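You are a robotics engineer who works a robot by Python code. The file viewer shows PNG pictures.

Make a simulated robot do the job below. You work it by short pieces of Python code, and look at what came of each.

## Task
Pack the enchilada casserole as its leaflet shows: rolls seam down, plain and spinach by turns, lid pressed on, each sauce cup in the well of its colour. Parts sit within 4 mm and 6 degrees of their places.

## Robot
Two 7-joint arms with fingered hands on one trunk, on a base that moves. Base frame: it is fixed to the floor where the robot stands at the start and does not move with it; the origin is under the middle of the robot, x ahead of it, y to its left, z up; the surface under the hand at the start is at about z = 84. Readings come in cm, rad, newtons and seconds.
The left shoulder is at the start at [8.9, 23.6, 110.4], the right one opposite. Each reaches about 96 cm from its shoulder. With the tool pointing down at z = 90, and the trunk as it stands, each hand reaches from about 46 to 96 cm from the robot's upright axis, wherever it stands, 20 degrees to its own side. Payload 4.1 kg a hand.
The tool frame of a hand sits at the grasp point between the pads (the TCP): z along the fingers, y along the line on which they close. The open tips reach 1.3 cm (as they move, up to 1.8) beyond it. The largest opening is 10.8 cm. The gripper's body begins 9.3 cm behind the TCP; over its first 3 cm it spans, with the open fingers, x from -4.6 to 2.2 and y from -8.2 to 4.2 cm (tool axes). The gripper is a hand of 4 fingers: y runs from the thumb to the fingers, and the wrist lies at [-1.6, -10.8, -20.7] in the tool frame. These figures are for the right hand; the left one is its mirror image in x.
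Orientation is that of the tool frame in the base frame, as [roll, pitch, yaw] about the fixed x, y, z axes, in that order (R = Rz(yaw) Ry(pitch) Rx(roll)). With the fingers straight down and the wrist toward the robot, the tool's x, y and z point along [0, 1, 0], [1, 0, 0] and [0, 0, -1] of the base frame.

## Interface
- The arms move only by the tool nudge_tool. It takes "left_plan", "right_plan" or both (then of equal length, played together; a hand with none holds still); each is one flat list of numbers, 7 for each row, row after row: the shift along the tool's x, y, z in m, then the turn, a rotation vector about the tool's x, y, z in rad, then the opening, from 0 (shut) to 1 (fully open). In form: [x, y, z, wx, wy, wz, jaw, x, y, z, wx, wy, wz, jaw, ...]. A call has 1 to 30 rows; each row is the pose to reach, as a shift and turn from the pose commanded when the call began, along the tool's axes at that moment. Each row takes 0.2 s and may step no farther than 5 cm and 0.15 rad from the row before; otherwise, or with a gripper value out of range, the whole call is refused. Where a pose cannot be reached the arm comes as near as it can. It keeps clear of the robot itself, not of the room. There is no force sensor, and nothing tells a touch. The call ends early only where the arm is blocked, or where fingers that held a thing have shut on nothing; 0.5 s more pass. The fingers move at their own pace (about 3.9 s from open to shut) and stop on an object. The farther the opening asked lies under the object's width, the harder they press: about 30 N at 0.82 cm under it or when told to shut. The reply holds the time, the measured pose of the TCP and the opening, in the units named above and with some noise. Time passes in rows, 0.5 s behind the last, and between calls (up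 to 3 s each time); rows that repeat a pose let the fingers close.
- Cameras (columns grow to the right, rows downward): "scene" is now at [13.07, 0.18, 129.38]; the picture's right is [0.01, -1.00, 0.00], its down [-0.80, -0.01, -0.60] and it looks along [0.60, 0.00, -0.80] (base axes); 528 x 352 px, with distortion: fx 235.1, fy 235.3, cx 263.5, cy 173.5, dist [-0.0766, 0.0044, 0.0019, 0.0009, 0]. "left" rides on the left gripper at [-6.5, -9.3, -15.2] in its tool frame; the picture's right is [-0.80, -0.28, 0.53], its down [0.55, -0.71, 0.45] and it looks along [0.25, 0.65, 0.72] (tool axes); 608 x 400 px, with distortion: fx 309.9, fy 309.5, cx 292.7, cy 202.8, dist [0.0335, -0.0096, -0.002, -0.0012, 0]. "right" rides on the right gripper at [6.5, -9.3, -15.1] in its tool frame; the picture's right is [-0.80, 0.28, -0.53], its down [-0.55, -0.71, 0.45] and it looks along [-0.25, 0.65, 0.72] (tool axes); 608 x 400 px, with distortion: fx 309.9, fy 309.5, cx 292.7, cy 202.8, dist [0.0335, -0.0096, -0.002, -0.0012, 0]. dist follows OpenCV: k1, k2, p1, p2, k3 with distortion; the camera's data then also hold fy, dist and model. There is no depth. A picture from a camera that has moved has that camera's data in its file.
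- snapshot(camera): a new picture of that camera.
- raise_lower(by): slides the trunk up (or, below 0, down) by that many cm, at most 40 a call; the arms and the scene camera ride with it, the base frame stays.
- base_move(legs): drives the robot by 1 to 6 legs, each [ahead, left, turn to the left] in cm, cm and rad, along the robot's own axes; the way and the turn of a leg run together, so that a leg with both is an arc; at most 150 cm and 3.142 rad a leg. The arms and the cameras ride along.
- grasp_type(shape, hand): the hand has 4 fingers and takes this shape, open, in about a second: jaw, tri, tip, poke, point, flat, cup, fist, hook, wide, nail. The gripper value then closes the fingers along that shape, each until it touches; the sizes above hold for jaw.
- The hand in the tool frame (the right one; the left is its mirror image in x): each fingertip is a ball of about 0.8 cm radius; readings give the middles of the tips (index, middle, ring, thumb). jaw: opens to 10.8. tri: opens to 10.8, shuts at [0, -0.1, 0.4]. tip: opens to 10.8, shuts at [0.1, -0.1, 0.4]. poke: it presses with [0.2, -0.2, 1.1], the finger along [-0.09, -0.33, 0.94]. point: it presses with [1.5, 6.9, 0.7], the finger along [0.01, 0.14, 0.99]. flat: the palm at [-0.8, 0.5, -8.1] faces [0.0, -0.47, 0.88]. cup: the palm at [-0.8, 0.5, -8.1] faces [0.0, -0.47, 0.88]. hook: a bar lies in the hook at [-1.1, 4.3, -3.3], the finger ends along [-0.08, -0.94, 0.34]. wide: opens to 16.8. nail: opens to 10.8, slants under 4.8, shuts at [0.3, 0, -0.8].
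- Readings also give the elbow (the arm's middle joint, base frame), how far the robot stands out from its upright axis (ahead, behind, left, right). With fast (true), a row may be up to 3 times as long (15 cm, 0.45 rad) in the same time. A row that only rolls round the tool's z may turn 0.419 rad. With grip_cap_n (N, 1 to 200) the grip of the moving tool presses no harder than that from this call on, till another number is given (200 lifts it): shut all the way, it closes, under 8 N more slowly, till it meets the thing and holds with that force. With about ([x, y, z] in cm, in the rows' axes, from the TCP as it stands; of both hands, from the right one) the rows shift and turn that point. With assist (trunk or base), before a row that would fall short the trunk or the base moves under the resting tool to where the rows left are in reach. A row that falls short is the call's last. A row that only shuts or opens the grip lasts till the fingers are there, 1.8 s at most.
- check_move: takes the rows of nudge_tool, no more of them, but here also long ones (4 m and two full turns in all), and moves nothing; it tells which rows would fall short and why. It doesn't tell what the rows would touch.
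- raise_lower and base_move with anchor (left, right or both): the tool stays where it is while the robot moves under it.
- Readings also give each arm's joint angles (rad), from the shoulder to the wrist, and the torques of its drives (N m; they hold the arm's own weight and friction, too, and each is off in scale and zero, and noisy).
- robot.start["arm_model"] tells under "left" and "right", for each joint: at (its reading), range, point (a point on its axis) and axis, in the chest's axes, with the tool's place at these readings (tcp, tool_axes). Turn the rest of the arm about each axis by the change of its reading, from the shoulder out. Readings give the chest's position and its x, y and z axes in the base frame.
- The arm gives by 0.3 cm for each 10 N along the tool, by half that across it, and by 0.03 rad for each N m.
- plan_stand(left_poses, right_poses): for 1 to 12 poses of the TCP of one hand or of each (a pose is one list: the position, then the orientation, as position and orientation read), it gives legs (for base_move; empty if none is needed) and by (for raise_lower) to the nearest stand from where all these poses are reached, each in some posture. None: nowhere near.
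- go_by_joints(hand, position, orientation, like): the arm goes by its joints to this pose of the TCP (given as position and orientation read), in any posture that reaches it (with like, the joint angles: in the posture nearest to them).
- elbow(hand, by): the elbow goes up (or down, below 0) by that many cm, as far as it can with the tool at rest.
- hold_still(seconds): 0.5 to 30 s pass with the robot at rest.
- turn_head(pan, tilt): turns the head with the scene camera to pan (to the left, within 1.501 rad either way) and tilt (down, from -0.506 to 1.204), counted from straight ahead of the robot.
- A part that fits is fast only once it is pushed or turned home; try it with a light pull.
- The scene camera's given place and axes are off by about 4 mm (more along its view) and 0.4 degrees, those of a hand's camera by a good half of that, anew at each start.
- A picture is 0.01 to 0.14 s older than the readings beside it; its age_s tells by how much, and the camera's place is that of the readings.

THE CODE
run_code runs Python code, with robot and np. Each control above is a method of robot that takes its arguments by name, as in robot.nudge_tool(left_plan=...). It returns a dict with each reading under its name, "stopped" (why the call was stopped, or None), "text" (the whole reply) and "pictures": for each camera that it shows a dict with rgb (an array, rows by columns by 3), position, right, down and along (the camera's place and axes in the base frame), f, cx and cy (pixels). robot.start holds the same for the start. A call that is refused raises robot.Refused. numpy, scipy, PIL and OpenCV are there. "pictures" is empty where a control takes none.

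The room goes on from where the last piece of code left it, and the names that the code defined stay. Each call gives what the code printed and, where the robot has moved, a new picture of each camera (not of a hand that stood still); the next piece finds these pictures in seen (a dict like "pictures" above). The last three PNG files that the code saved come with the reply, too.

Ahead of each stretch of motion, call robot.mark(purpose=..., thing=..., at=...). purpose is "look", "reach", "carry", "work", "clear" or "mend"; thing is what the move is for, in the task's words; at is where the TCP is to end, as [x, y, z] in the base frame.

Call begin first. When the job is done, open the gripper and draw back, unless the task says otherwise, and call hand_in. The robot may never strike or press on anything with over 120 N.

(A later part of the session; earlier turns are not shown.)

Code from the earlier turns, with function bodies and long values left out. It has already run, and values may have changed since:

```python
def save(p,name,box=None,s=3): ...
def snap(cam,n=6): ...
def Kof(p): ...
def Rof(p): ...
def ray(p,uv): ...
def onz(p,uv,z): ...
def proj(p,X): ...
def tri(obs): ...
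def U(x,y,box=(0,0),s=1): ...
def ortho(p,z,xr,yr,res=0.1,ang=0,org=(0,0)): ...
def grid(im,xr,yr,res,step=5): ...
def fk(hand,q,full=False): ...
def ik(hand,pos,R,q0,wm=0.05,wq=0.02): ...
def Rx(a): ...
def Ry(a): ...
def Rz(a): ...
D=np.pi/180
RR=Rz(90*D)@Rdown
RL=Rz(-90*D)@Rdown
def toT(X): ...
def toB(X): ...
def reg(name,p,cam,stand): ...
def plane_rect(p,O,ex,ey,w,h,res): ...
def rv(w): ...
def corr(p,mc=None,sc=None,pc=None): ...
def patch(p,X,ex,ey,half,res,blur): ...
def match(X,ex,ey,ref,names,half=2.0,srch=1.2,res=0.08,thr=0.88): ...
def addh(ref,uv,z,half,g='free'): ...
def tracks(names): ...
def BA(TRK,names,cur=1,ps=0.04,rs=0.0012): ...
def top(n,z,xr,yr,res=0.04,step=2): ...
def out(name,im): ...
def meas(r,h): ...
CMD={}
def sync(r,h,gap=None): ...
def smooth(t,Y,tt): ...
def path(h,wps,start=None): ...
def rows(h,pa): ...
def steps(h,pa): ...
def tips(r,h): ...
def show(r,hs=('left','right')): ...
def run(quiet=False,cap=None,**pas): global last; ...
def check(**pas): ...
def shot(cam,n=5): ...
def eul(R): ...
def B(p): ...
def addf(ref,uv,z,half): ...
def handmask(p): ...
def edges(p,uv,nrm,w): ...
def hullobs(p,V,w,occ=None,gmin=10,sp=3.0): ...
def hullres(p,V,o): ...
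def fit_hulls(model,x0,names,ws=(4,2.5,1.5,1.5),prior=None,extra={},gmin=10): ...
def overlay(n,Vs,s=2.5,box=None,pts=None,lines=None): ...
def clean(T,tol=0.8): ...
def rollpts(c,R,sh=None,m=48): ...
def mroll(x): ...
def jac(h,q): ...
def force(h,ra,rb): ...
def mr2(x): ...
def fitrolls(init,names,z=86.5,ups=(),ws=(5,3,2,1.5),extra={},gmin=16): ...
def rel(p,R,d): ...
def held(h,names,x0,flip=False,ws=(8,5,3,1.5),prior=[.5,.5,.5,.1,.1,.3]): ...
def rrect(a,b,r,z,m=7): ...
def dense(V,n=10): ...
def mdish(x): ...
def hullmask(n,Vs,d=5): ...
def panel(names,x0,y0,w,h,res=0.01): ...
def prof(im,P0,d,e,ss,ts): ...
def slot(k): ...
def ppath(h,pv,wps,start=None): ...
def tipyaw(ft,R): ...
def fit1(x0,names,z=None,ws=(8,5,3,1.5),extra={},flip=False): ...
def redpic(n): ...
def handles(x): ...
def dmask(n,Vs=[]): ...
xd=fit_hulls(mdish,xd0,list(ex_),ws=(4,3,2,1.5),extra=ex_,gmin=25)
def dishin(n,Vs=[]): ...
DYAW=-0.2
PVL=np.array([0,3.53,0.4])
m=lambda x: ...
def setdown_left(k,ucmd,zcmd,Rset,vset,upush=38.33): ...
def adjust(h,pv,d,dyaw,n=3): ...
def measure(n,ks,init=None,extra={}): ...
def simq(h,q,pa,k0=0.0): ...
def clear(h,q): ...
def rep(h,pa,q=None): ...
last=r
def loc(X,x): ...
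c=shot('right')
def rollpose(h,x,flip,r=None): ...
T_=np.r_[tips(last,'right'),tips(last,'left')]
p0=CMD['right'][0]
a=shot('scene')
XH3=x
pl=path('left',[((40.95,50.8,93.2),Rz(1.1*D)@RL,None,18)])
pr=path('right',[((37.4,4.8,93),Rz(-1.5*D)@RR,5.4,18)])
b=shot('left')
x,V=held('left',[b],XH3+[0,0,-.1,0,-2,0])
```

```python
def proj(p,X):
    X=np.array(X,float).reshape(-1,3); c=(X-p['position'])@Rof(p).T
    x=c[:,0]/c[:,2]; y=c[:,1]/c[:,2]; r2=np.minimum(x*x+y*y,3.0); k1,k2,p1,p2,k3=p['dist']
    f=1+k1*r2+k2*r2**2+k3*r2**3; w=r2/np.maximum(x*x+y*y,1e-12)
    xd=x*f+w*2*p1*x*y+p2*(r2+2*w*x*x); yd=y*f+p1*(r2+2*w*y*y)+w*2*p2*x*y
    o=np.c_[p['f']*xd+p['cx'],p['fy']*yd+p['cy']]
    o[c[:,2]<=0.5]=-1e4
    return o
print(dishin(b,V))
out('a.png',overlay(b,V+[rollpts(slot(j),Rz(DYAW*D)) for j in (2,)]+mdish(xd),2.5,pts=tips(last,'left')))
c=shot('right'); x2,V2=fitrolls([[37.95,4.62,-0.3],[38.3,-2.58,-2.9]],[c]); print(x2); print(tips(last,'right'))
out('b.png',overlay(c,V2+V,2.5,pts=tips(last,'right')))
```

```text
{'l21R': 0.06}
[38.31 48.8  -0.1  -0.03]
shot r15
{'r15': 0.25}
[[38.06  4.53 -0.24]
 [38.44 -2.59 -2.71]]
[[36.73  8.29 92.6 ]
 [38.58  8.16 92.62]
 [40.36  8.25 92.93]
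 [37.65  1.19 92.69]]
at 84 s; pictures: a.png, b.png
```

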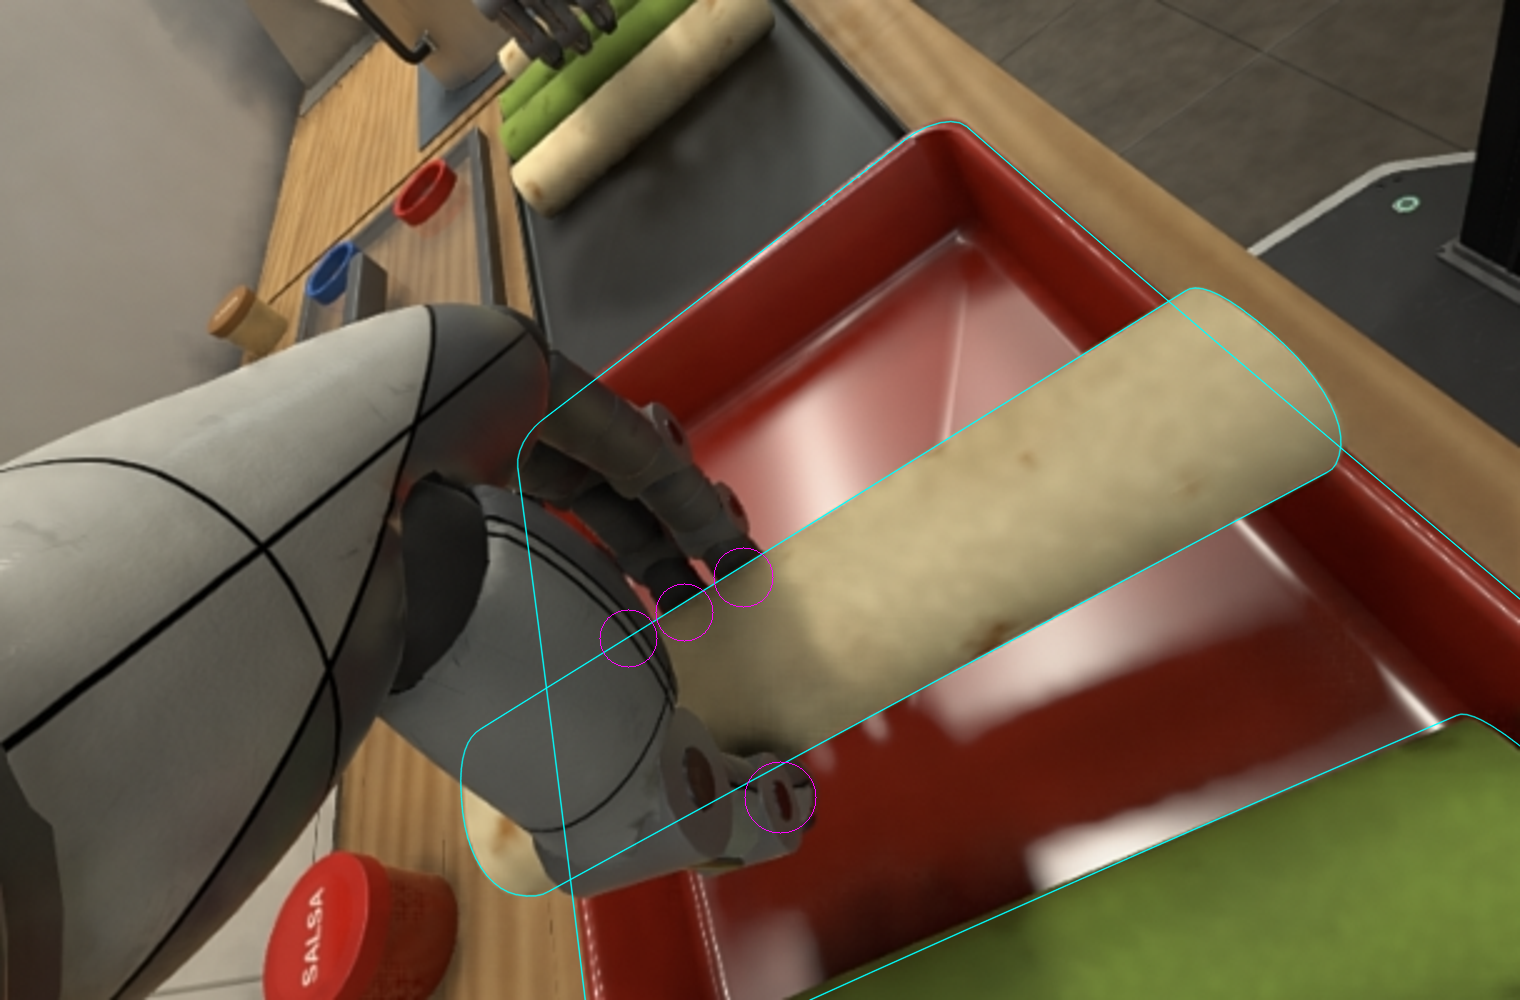

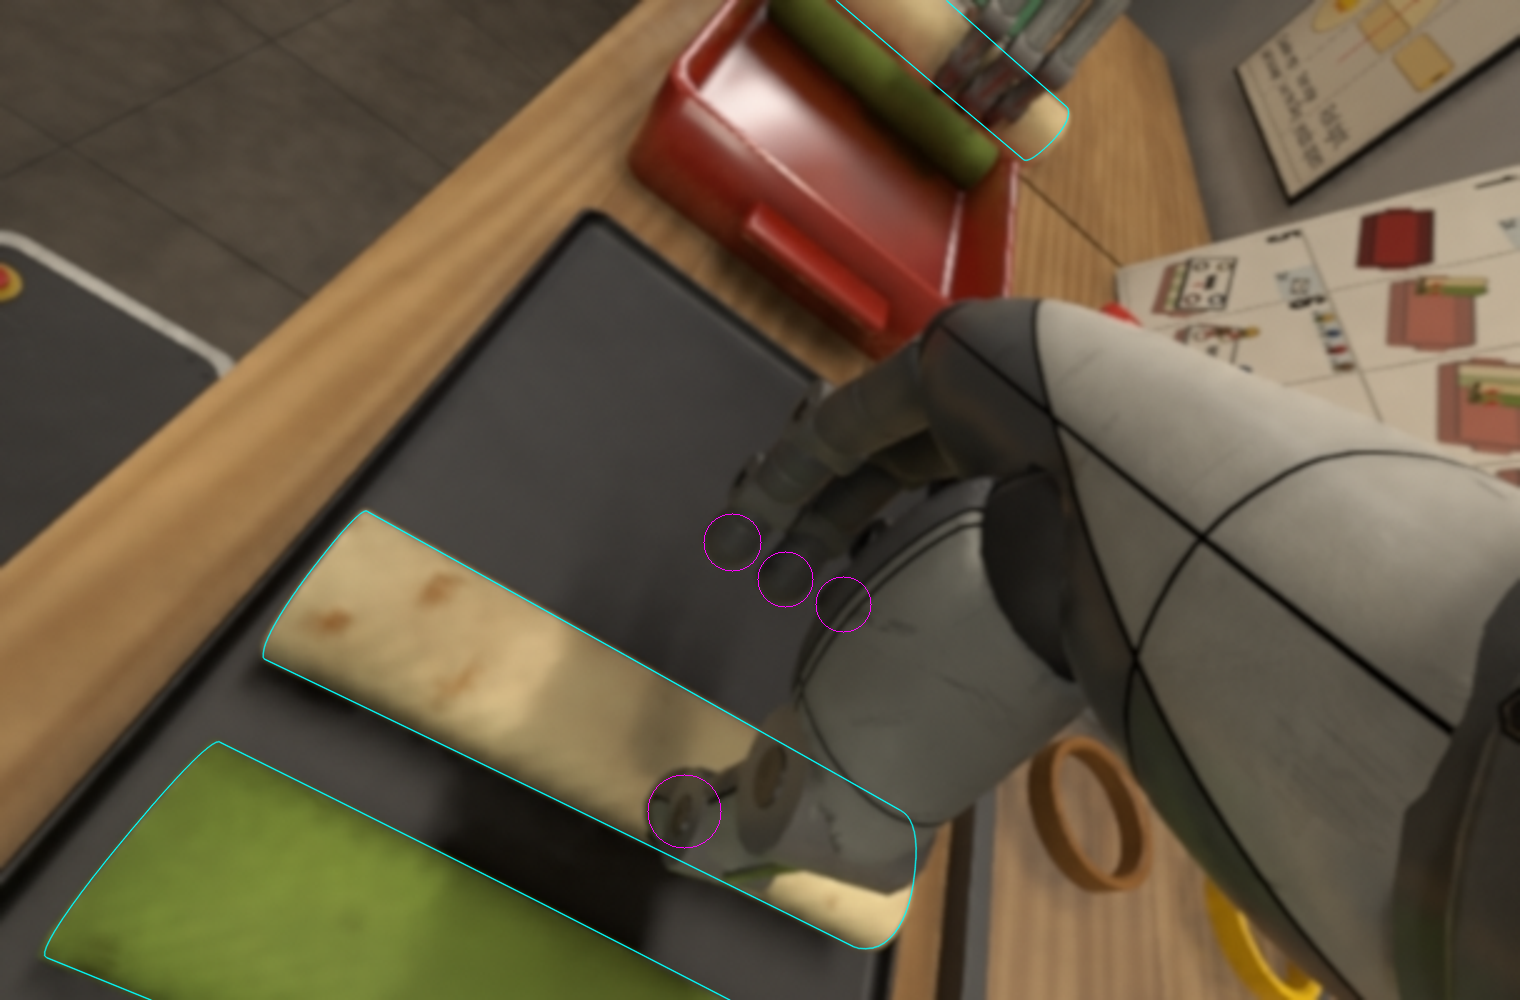

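```python
def setdown_left(k,ucmd,zcmd,Rset,vset,upush=38.45,short=0.8):
    run(left=path('left',[((ucmd,vset-0.1,89.2),Rset,None,3),((ucmd,vset,zcmd),None,None,4),(None,None,5.5,1)]))
    s=slot(k); robot.mark(purpose='work',thing='spinach roll' if k%2==0 else 'plain roll',at=B((38.3,s[1]+0.1,88.8)))
    Rt=Rz(1.0*D)@Rx(30*D)@RL
    run(left=ppath('left',PVL,[((upush-0.1*np.sign(upush-ucmd),vset-3.4,86.65),Rz(.8*D)@Rx(24*D)@RL,None,4),((upush,vset-2.6,86.65),Rt,None,2),((upush,s[1]-2.85-short,86.65),None,None,4)]))
    b=shot('left'); x,V=measure(b,list(range(max(1,k-1),k+1)),[np.r_[slot(k-1)[:2],0],[s[0],s[1]-short,0]])
    out('a.png',overlay(b,V,2.5,pts=tips(last,'left')))
    return x
x=setdown_left(3,41.05,86.65,Rz(0.8*D)@Ry(1.0*D)@RL,51.1)
```

```text
t 86.4 stopped None chest [ -9.49  22.25 129.05]
left p [40.89 50.98 86.59] err [-0.16 -0.12 -0.06] rot err [-0.15 -0.09  0.35] gap 5.49 elbow [ 12.11  77.16 111.55]
   q [ 0.4   1.04 -0.6   1.92  1.59 -1.17 -0.94] tips [[-0.9, 3.6, 0.39], [0.84, 3.48, 0.39], [2.78, 3.5, 0.03], [0.35, -3.6, 0.35]]
t 88.7 stopped None chest [ -9.5   22.23 129.05]
left p [38.27 53.01 88.66] err [-0.13 -0.12 -0.1 ] rot err [ 0.06  0.   -0.02] gap 5.54 elbow [ 15.6   76.61 114.02]
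   q [ 0.55  1.06 -0.85  2.15  1.15 -1.47 -0.49] tips [[-0.96, 3.65, 0.45], [0.96, 3.6, 0.39], [2.78, 3.5, 0.03], [0.35, -3.6, 0.35]]
shot l22
{'l22R': 0.12}
{'l22': 0.14}
dish [38.34 48.97 -0.31 -0.05]
slot 2 abs [38.54 58.57 -1.54] off [0.14 0.19] yaw -1.2
slot 3 abs [38.16 53.03  0.58] off [-0.21 -0.64] yaw 0.9
at 89 s; pictures: scene, left, a.png
```

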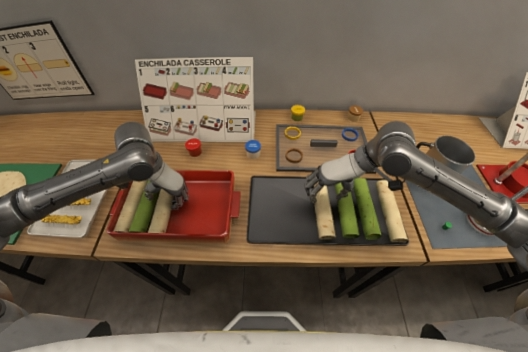

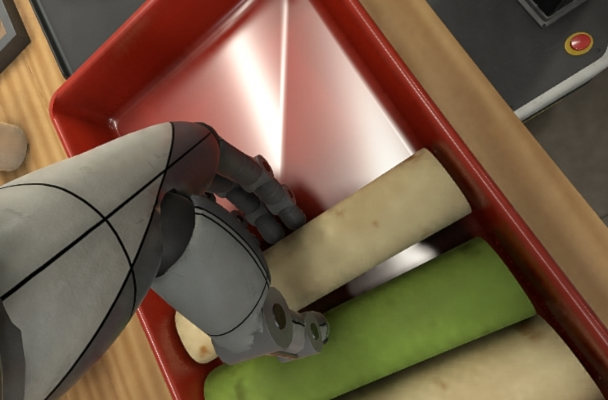

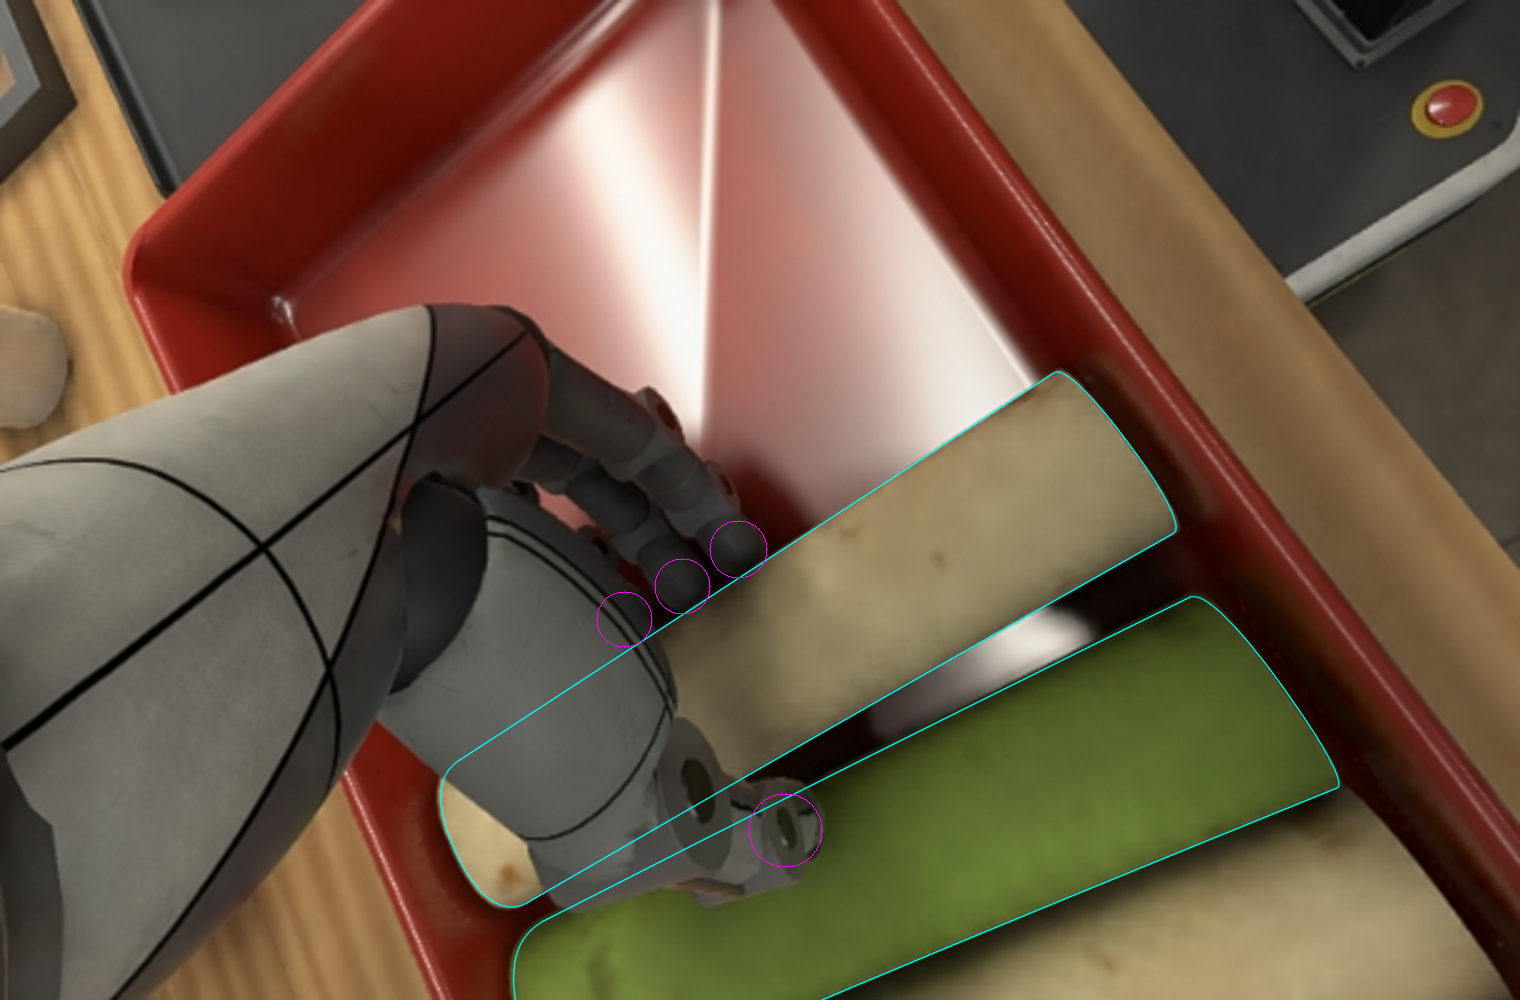

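```python
adjust('left',PVL,[0.22,0.84,0],-1.4)
b=shot('left'); x,V=measure(b,[2,3])
out('a.png',overlay(b,V,2.5,pts=tips(last,'left')))
```

```text
t 89.7 stopped None chest [ -9.5   22.22 129.05]
left p [38.42 53.89 88.76] err [-0.27 -0.09 -0.  ] rot err [-0.11  0.17  0.23] gap 5.54 elbow [ 15.26  76.76 114.26]
   q [ 0.55  1.07 -0.84  2.14  1.16 -1.46 -0.53] tips [[-0.96, 3.65, 0.45], [0.96, 3.6, 0.39], [2.78, 3.5, 0.03], [0.35, -3.6, 0.35]]
shot l23
{'l23R': 0.14}
{'l23': 0.2}
dish [38.27 49.03 -0.21 -0.08]
slot 2 abs [38.46 58.67 -1.2 ] off [0.15 0.24] yaw -1.0
slot 3 abs [38.22 53.94 -0.37] off [-0.07  0.21] yaw -0.2
at 90 s; pictures: scene, left, a.png
```

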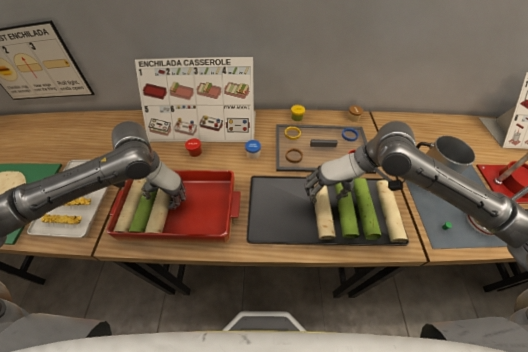

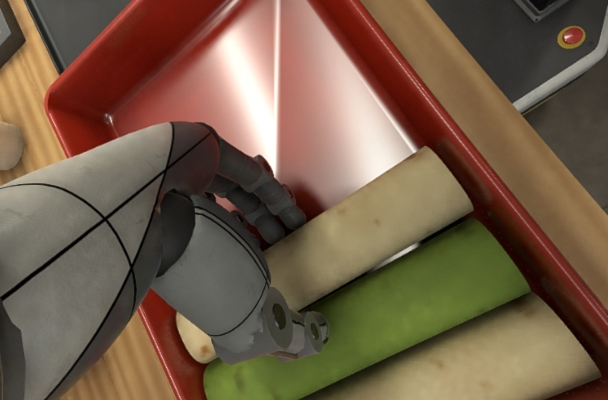

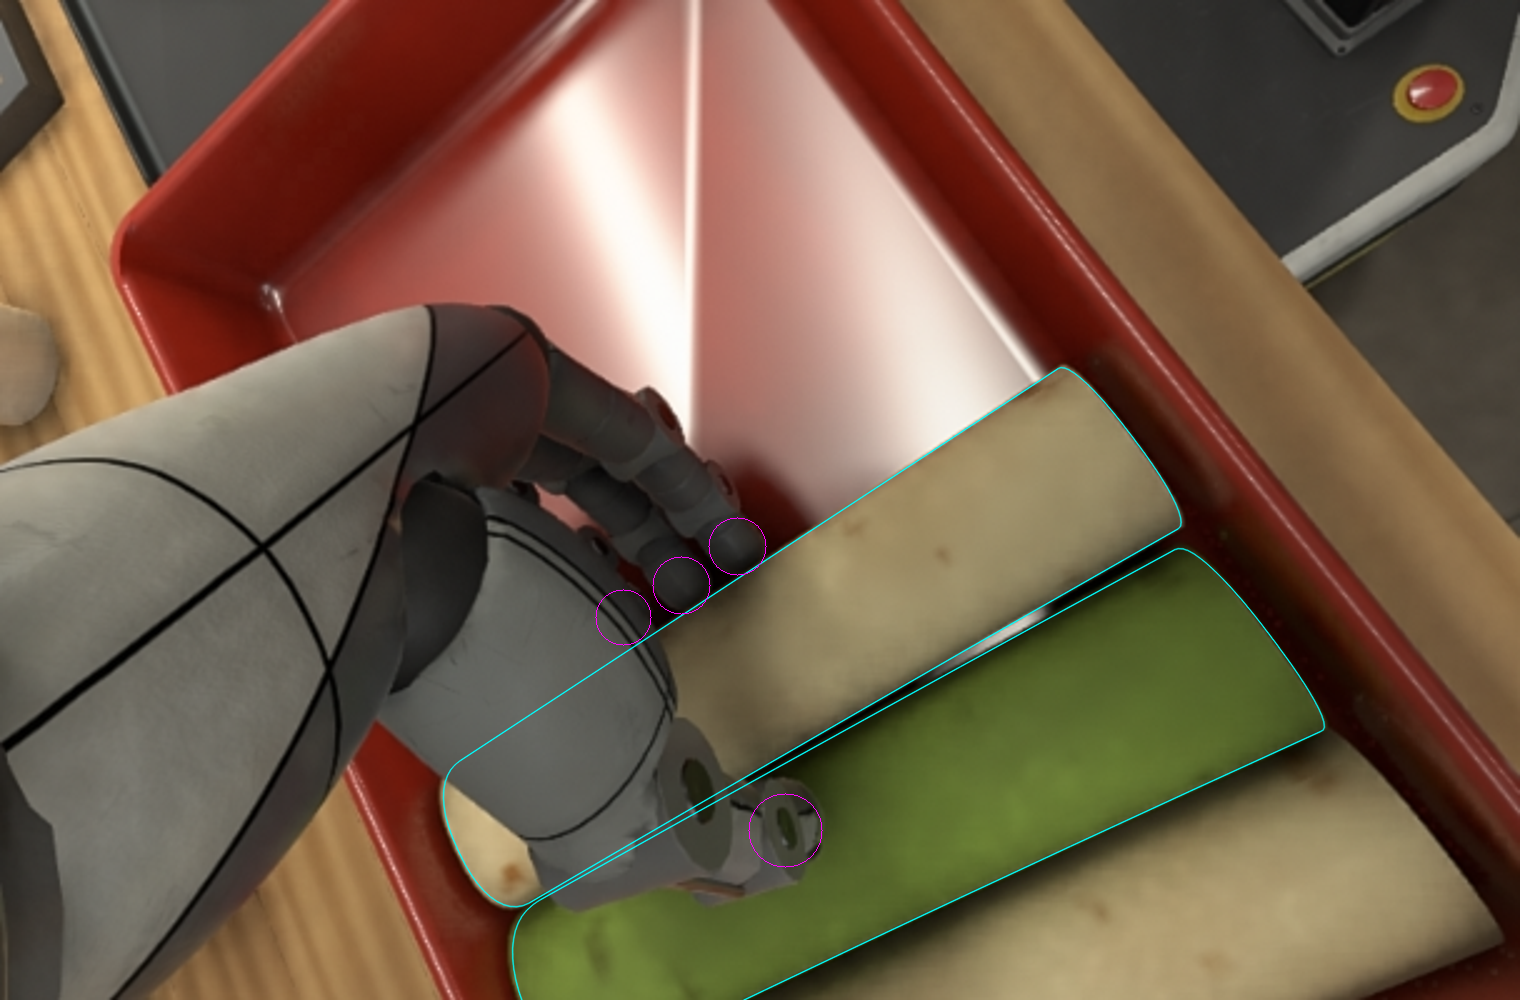

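```python
g=np.array([37.5,4.7,86.5])
robot.mark(purpose='reach',thing='plain roll',at=B(g))
pp=CMD['left'][0]+CMD['left'][1]@PVL
pl=ppath('left',PVL,[(pp+[0,-1.2,0.6],None,None,2),((39,44,95),Rx(28*D)@RL,None,5)])
pr=path('right',[(g+[0,0,3],None,None,3),(g,None,None,4)])
run(left=pl,right=pr)
assert meas(last,'right')[0][2]<86.75
b=shot('left'); x,V=measure(b,[1,2,3]); out('a.png',overlay(b,V+mdish(xd),2.5))
run(right=path('right',[(None,None,0,1)]),cap=10)
R5=np.array([38.35,-2.58,0]); Y5=Rz(-2.0*D)
pl=ppath('left',PVL,[((38.5,24,97),Rx(3*D)@RL,None,7),(rel(R5,Y5,[-0.5,-3.15,92.5]),Y5@Rx(-14*D)@RL,None,10)])
pr=path('right',[(g+[0,0,2.2],None,None,3),(g+[0,-3,9],None,None,4),((36,-21,104),None,None,10)])
print(steps('left',pl)); q=rep('left',pl); rep('right',pr)
rep('left',path('left',[((38,0,86.5),RL,None,5)],pl[-1]),q)
rep('left',path('left',[((36.3,-16.2,86.5),RL,None,8)],pl[-1]),q)
```

```text
t 91.8 stopped None chest [ -9.53  22.2  129.1 ]
left p [38.73 46.66 96.89] err [-0.27 -0.27 -0.12] rot err [-0.23  0.06  0.06] gap 5.55 elbow [ 20.18  74.38 115.95]
   q [ 0.71  1.01 -0.8   2.26  1.29 -1.6  -0.33] tips [[-0.9, 3.52, 0.47], [0.79, 3.49, 0.36], [2.78, 3.5, 0.03], [0.35, -3.6, 0.35]]
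right p [37.34  4.89 86.51] err [-0.16  0.19  0.01] rot err [-0.08  0.23 -0.36] gap 5.47 elbow [ 13.7  -29.95 107.73]
   q [ 0.42  0.91 -0.74  2.13  1.3  -1.13 -0.59] tips [[0.86, 3.54, 0.39], [-1.0, 3.48, 0.36], [-2.77, 3.63, 0.04], [-0.31, -3.52, 0.25]]
shot l24
{'l24R': 0.08}
{'l24': 0.11}
dish [38.29 49.01 -0.26 -0.22]
slot 1 abs [38.37 62.84  0.15] off [ 0.02 -0.27] yaw 0.4
slot 2 abs [38.47 58.53 -1.31] off [0.13 0.13] yaw -1.0
slot 3 abs [38.22 53.81 -0.46] off [-0.09  0.1 ] yaw -0.2
t 93.5 stopped None chest [ -9.52  22.2  129.1 ]
right p [37.34  4.88 86.53] err [-0.16  0.18  0.03] rot err [-0.08  0.23 -0.36] gap 3.88 elbow [ 13.7  -29.95 107.73]
   q [ 0.42  0.91 -0.74  2.13  1.3  -1.13 -0.59] tips [[0.78, 2.41, 0.37], [-0.93, 2.53, 0.43], [-2.71, 2.64, -0.01], [-0.27, -3.3, 0.28]]
(17, np.float64(3.87), 0.076)
  left q [ 0.78  0.11 -1.02  1.72  0.95 -1.02 -0.22] elbow [ 25.9   43.76 103.03] margin 0.25 err 0.000 clear 7.0
  right q [ 0.22  1.51 -0.17  1.98  2.11 -1.32 -1.12] elbow [  3.51 -39.78 127.19] margin 0.26 err 0.000 clear 14.0
  left q [ 0.82  0.08 -1.12  1.62  0.87 -1.14 -0.13] elbow [ 26.52  42.3  103.82] margin 0.48 err 0.000 clear 7.1
  left q [ 1.03 -0.32 -1.18  1.06  0.93 -0.96 -0.14] elbow [ 24.93  26.37 109.7 ] margin 0.09 err 0.000 clear 7.2
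at 93 s; pictures: scene, right, left, a.png
```

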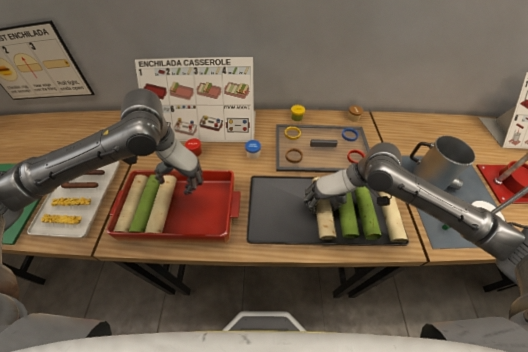

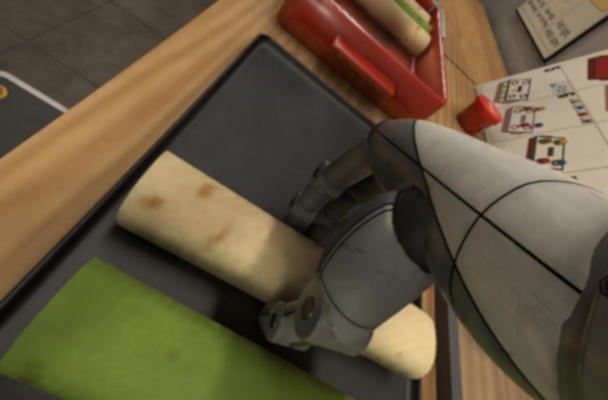

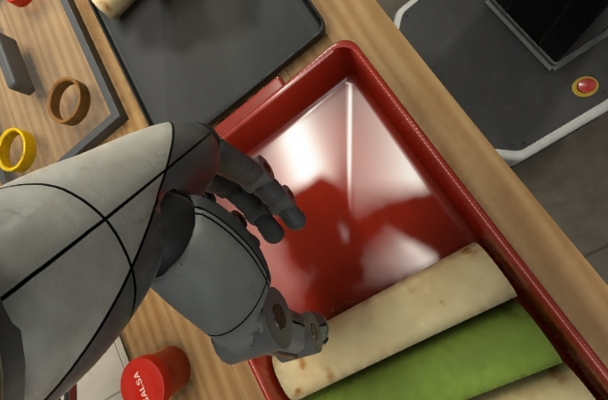

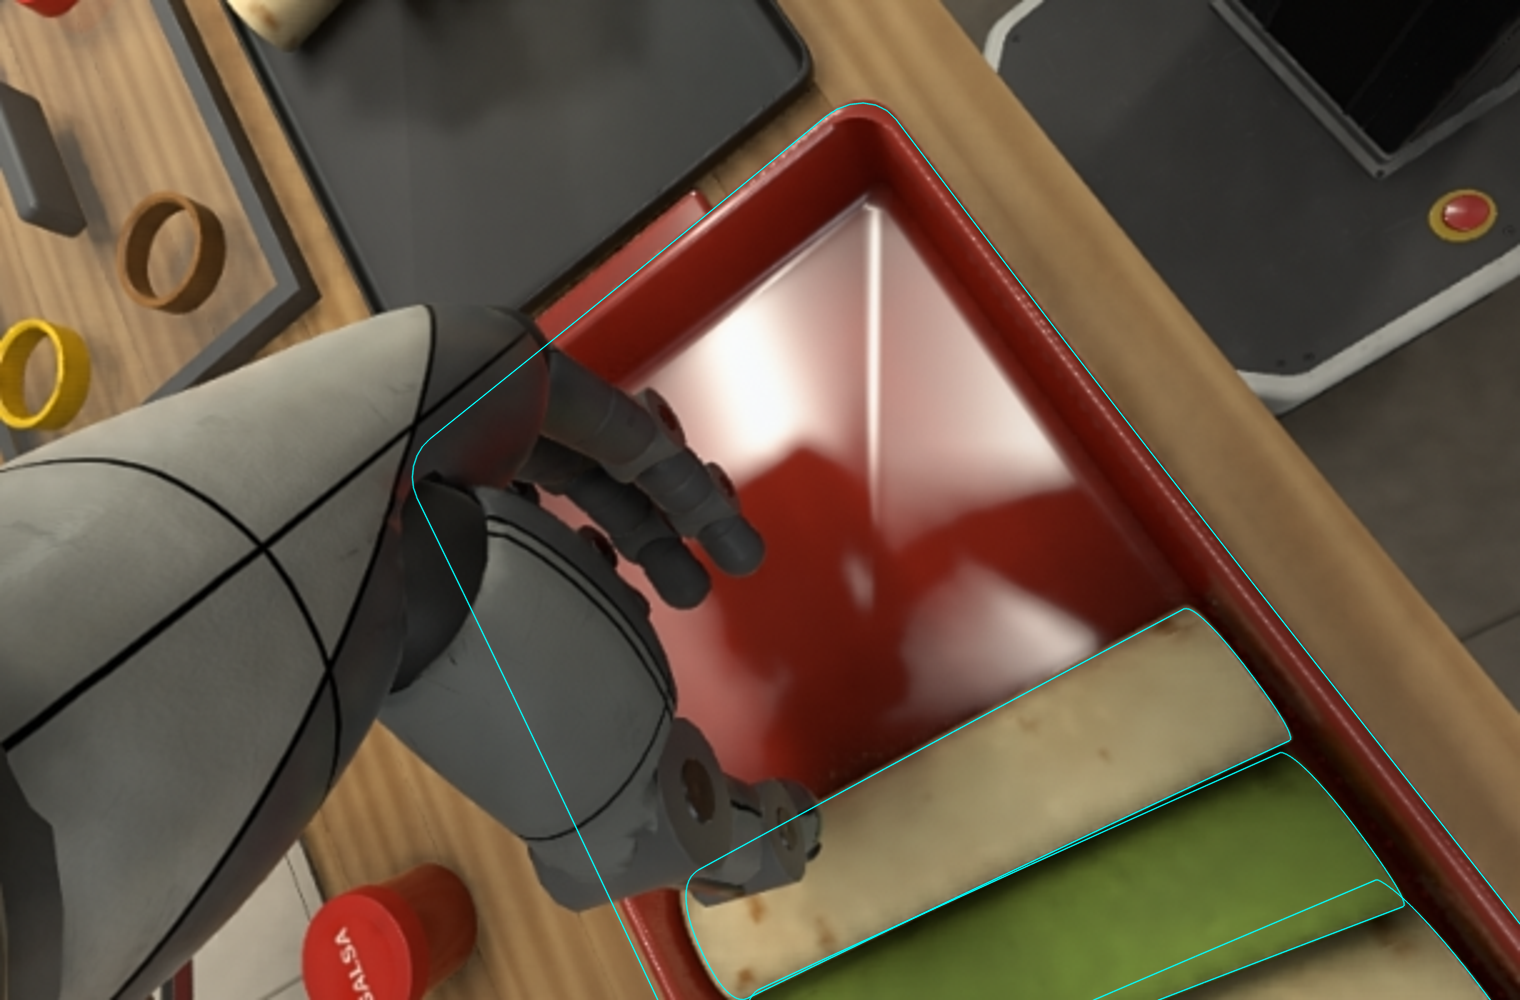

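```python
robot.mark(purpose='reach',thing='spinach roll',at=B((37.9,-0.3,86.5)))
run(left=pl,right=pr); print(tips(last,'left'))
b=shot('left'); x,V=fitrolls([[38.35,-2.58,-2.9],[38.1,-8.8,-1]],[b],ups=(1,)); print(x)
out('a.png',overlay(b,V,2.5,pts=tips(last,'left')))
c=shot('right'); xr4,V=held('right',[c],[0.6,-0.4,0,1.5,0,0]); print(xr4)
out('b.png',overlay(c,V,2))
```

```text
t 98.1 stopped None chest [ -9.6   21.88 129.13]
left p [37.83 -2.24 92.18] err [-0.04 -0.05  0.15] rot err [-0.12  0.18 -0.06] gap 5.55 elbow [ 26.13  44.15 103.17]
   q [ 0.8   0.13 -1.04  1.72  0.96 -0.99 -0.21] tips [[-0.9, 3.52, 0.47], [0.79, 3.49, 0.36], [2.78, 3.5, 0.03], [0.35, -3.6, 0.35]]
right p [ 35.84 -21.03 104.04] err [-0.16 -0.03  0.04] rot err [ 0.09  0.05 -0.19] gap 3.89 elbow [  3.72 -39.53 126.9 ]
   q [ 0.21  1.5  -0.18  1.99  2.1  -1.31 -1.11] tips [[0.84, 2.4, 0.55], [-0.93, 2.53, 0.43], [-2.72, 2.59, 0.08], [-0.27, -3.3, 0.28]]
[[36.8  -5.73 92.59]
 [38.49 -5.74 92.68]
 [40.48 -5.74 93.  ]
 [38.29  1.15 90.96]]
shot l25
{'l25': 0.2}
[[38.4  -2.6  -2.69]
 [38.39 -8.59 -1.43]]
shot r16
{'r16': 0.14}
[ 0.59 -0.45 -0.02  1.27  0.24  0.3 ]
at 98 s; pictures: scene, right, left, a.png, b.png
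```

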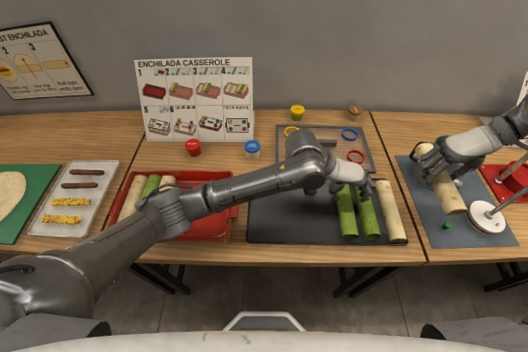

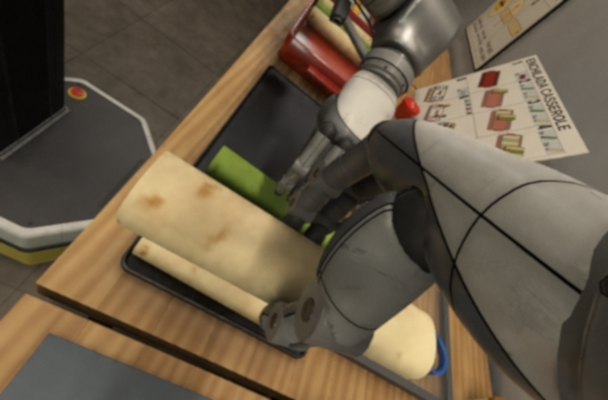

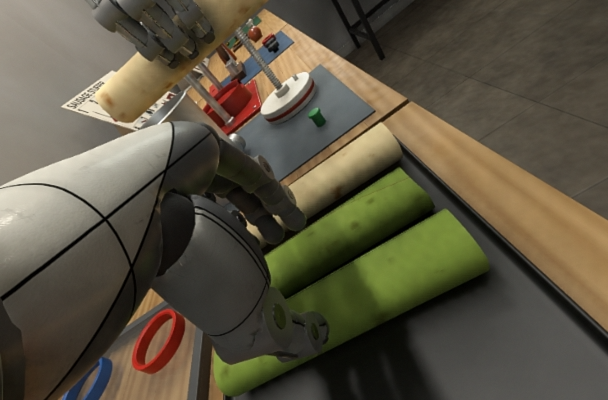

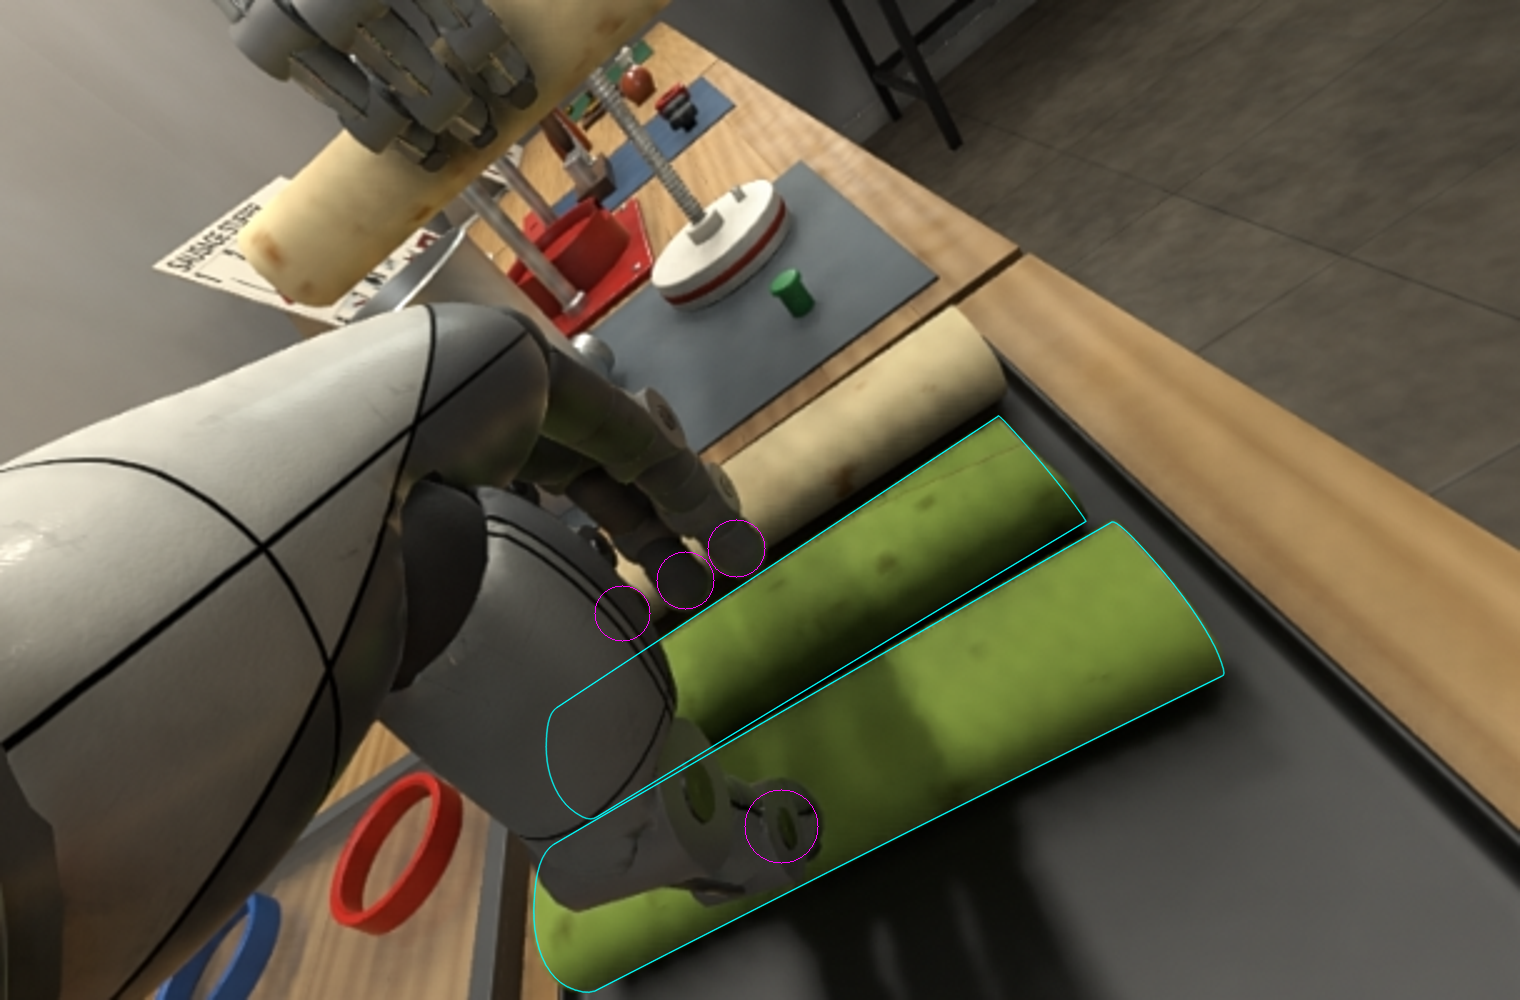

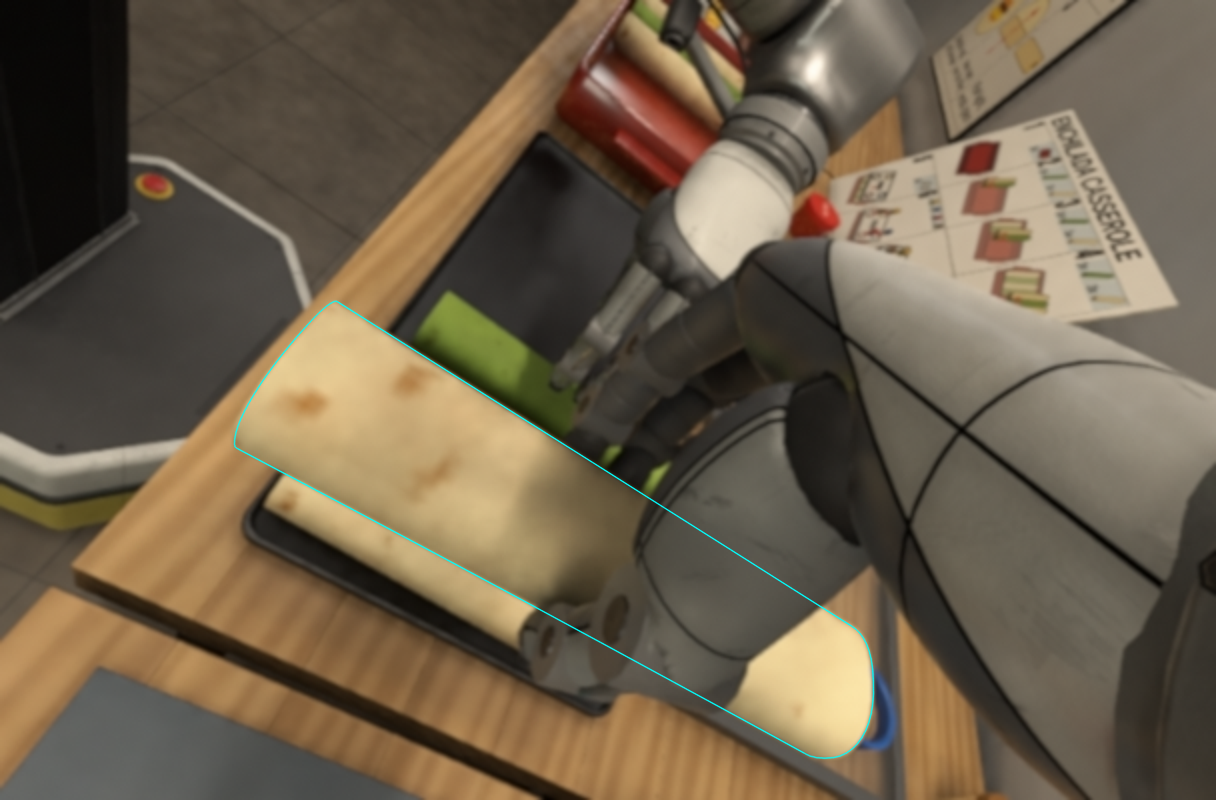

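```python
pa=ppath('left',PVL,[((37.75,-5.65,88.05),None,None,4),((37.8,-4.7,87.45),Y5@Rx(-11*D)@RL,None,2),((37.85,-3.5,86.05),Rz(-1.3*D)@RL,None,4)])
run(left=pa); print(tips(last,'left'))
b=shot('left')
x,V=fit1([38.5,-0.5,-3,0],[b],z=86.5); print(x)
out('a.png',overlay(b,V,2.5,pts=tips(last,'left')))
assert abs(x[3])<8 and meas(last,'left')[0][2]<86.75
run(left=path('left',[(None,None,0,1)]),cap=10)
```

```text
t 100.6 stopped None chest [ -9.58  21.84 129.12]
left p [37.9  -0.2  86.31] err [-0.03 -0.23 -0.14] rot err [-0.2   0.29  0.16] gap 5.56 elbow [ 26.79  42.99 104.41]
   q [ 0.84  0.1  -1.14  1.62  0.9  -1.11 -0.15] tips [[-0.9, 3.52, 0.47], [0.9, 3.52, 0.43], [2.78, 3.61, 0.01], [0.35, -3.6, 0.35]]
[[36.93 -3.7  85.86]
 [38.73 -3.74 85.89]
 [40.61 -3.86 86.3 ]
 [38.32  3.39 85.95]]
shot l26
{'l26': 0.08}
[38.63 -0.64 -2.79 -1.19]
t 102.1 stopped None chest [ -9.59  21.84 129.13]
left p [37.9  -0.23 86.36] err [-0.03 -0.26 -0.09] rot err [-0.2   0.29  0.16] gap 4.07 elbow [ 27.02  43.13 104.04]
   q [ 0.84  0.1  -1.14  1.62  0.9  -1.11 -0.15] tips [[-0.86, 2.8, 0.36], [0.97, 2.86, 0.39], [2.8, 2.9, -0.04], [0.17, -3.01, 0.31]]
at 102 s; pictures: scene, left, a.png
```

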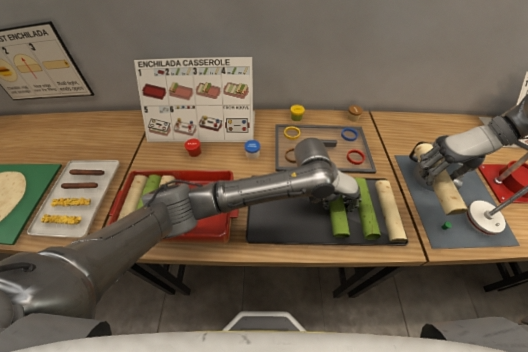

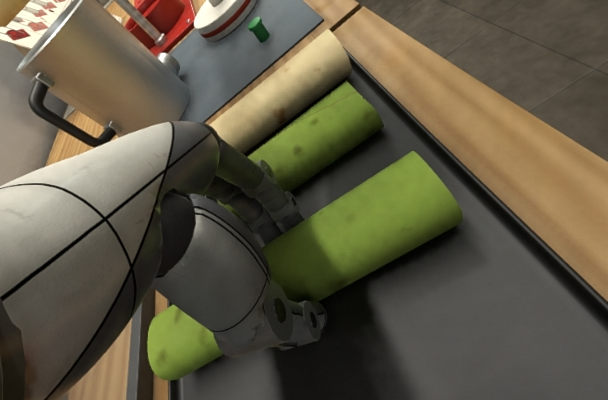

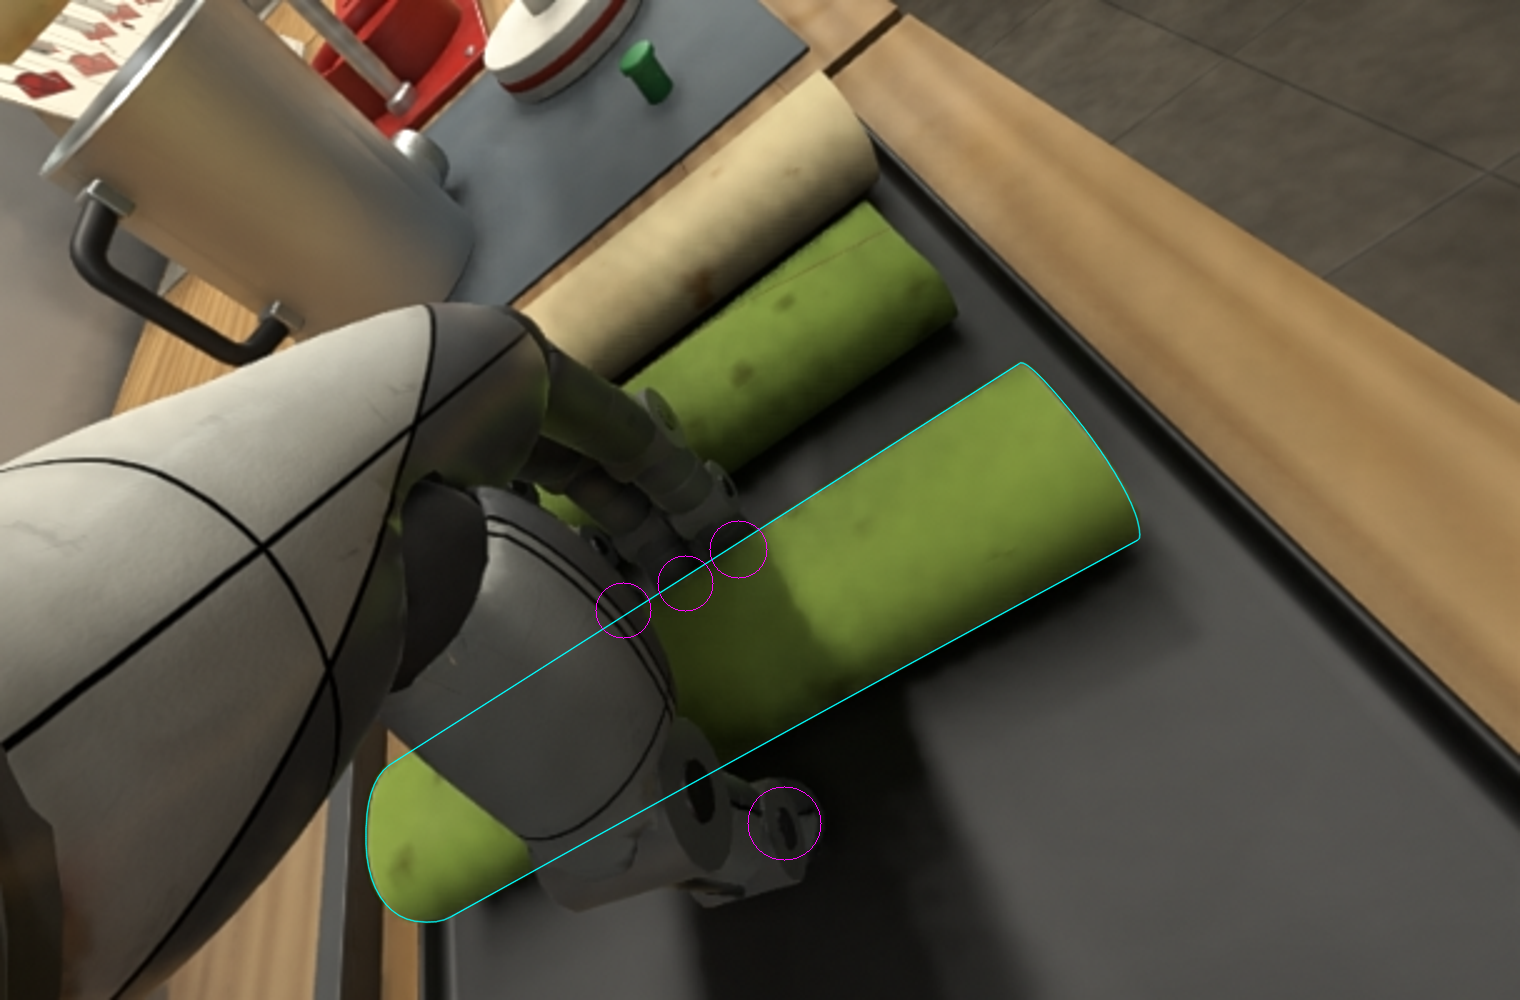

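```python
DC=np.array([38.36,49.15])
robot.mark(purpose='carry',thing='spinach roll',at=B((37.75,46.4,86.6)))
p0=CMD['left'][0]
pl=path('left',[(p0+[0,0.3,2.0],None,None,3),(p0+[0,5,7.0],None,None,3),((37.8,24,95),None,None,5),((37.75,46.1,92.8),Rz(0.9*D)@RL,None,8)])
pr=path('right',[(None,None,None,4),((37.5,10,101),None,None,15)])
print(steps('left',pl)); rep('left',pl); rep('right',pr)
run(left=pl,right=pr)
b=shot('left'); x,V=held('left',[b],[0.7,0.1,0.1,-1.2,0.5,0]); print(x,V[0].mean(0)); print(dishin(b,V))
out('a.png',overlay(b,V+[rollpts(slot(3),Rz(DYAW*D))],2))
```

```text
(19, np.float64(4.34), 0.007)
  left q [ 0.46  1.14 -0.64  2.18  1.57 -1.12 -0.68] elbow [ 12.18  78.65 115.44] margin 0.27 err 0.000 clear 8.5
  right q [ 0.68  0.94 -0.68  2.33  1.44 -1.26 -0.26] elbow [ 20.35 -29.   113.9 ] margin 0.18 err 0.000 clear 15.8
t 107.2 stopped None chest [ -9.45  22.14 129.09]
left p [37.74 45.91 92.78] err [-0.01 -0.19 -0.02] rot err [0.14 0.23 0.13] gap 4.05 elbow [ 11.82  78.7  114.49]
   q [ 0.44  1.11 -0.62  2.18  1.55 -1.14 -0.68] tips [[-0.82, 2.75, 0.42], [0.97, 2.86, 0.39], [2.81, 2.89, 0.09], [0.17, -3.01, 0.31]]
right p [ 37.47  10.09 101.03] err [-0.03  0.09  0.03] rot err [-0.03  0.06 -0.19] gap 3.85 elbow [ 20.27 -28.65 113.51]
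   q [ 0.68  0.94 -0.69  2.32  1.43 -1.26 -0.26] tips [[0.87, 2.39, 0.45], [-1.0, 2.52, 0.55], [-2.79, 2.59, 0.03], [-0.27, -3.3, 0.28]]
shot l27
{'l27': 0.13}
[ 0.67  0.03 -0.13 -0.71 -0.35 -1.08] [38.41 45.95 92.65]
{'l27R': 0.07}
[38.31 48.83 -0.1  -0.11]
at 107 s; pictures: scene, right, left, a.png
```

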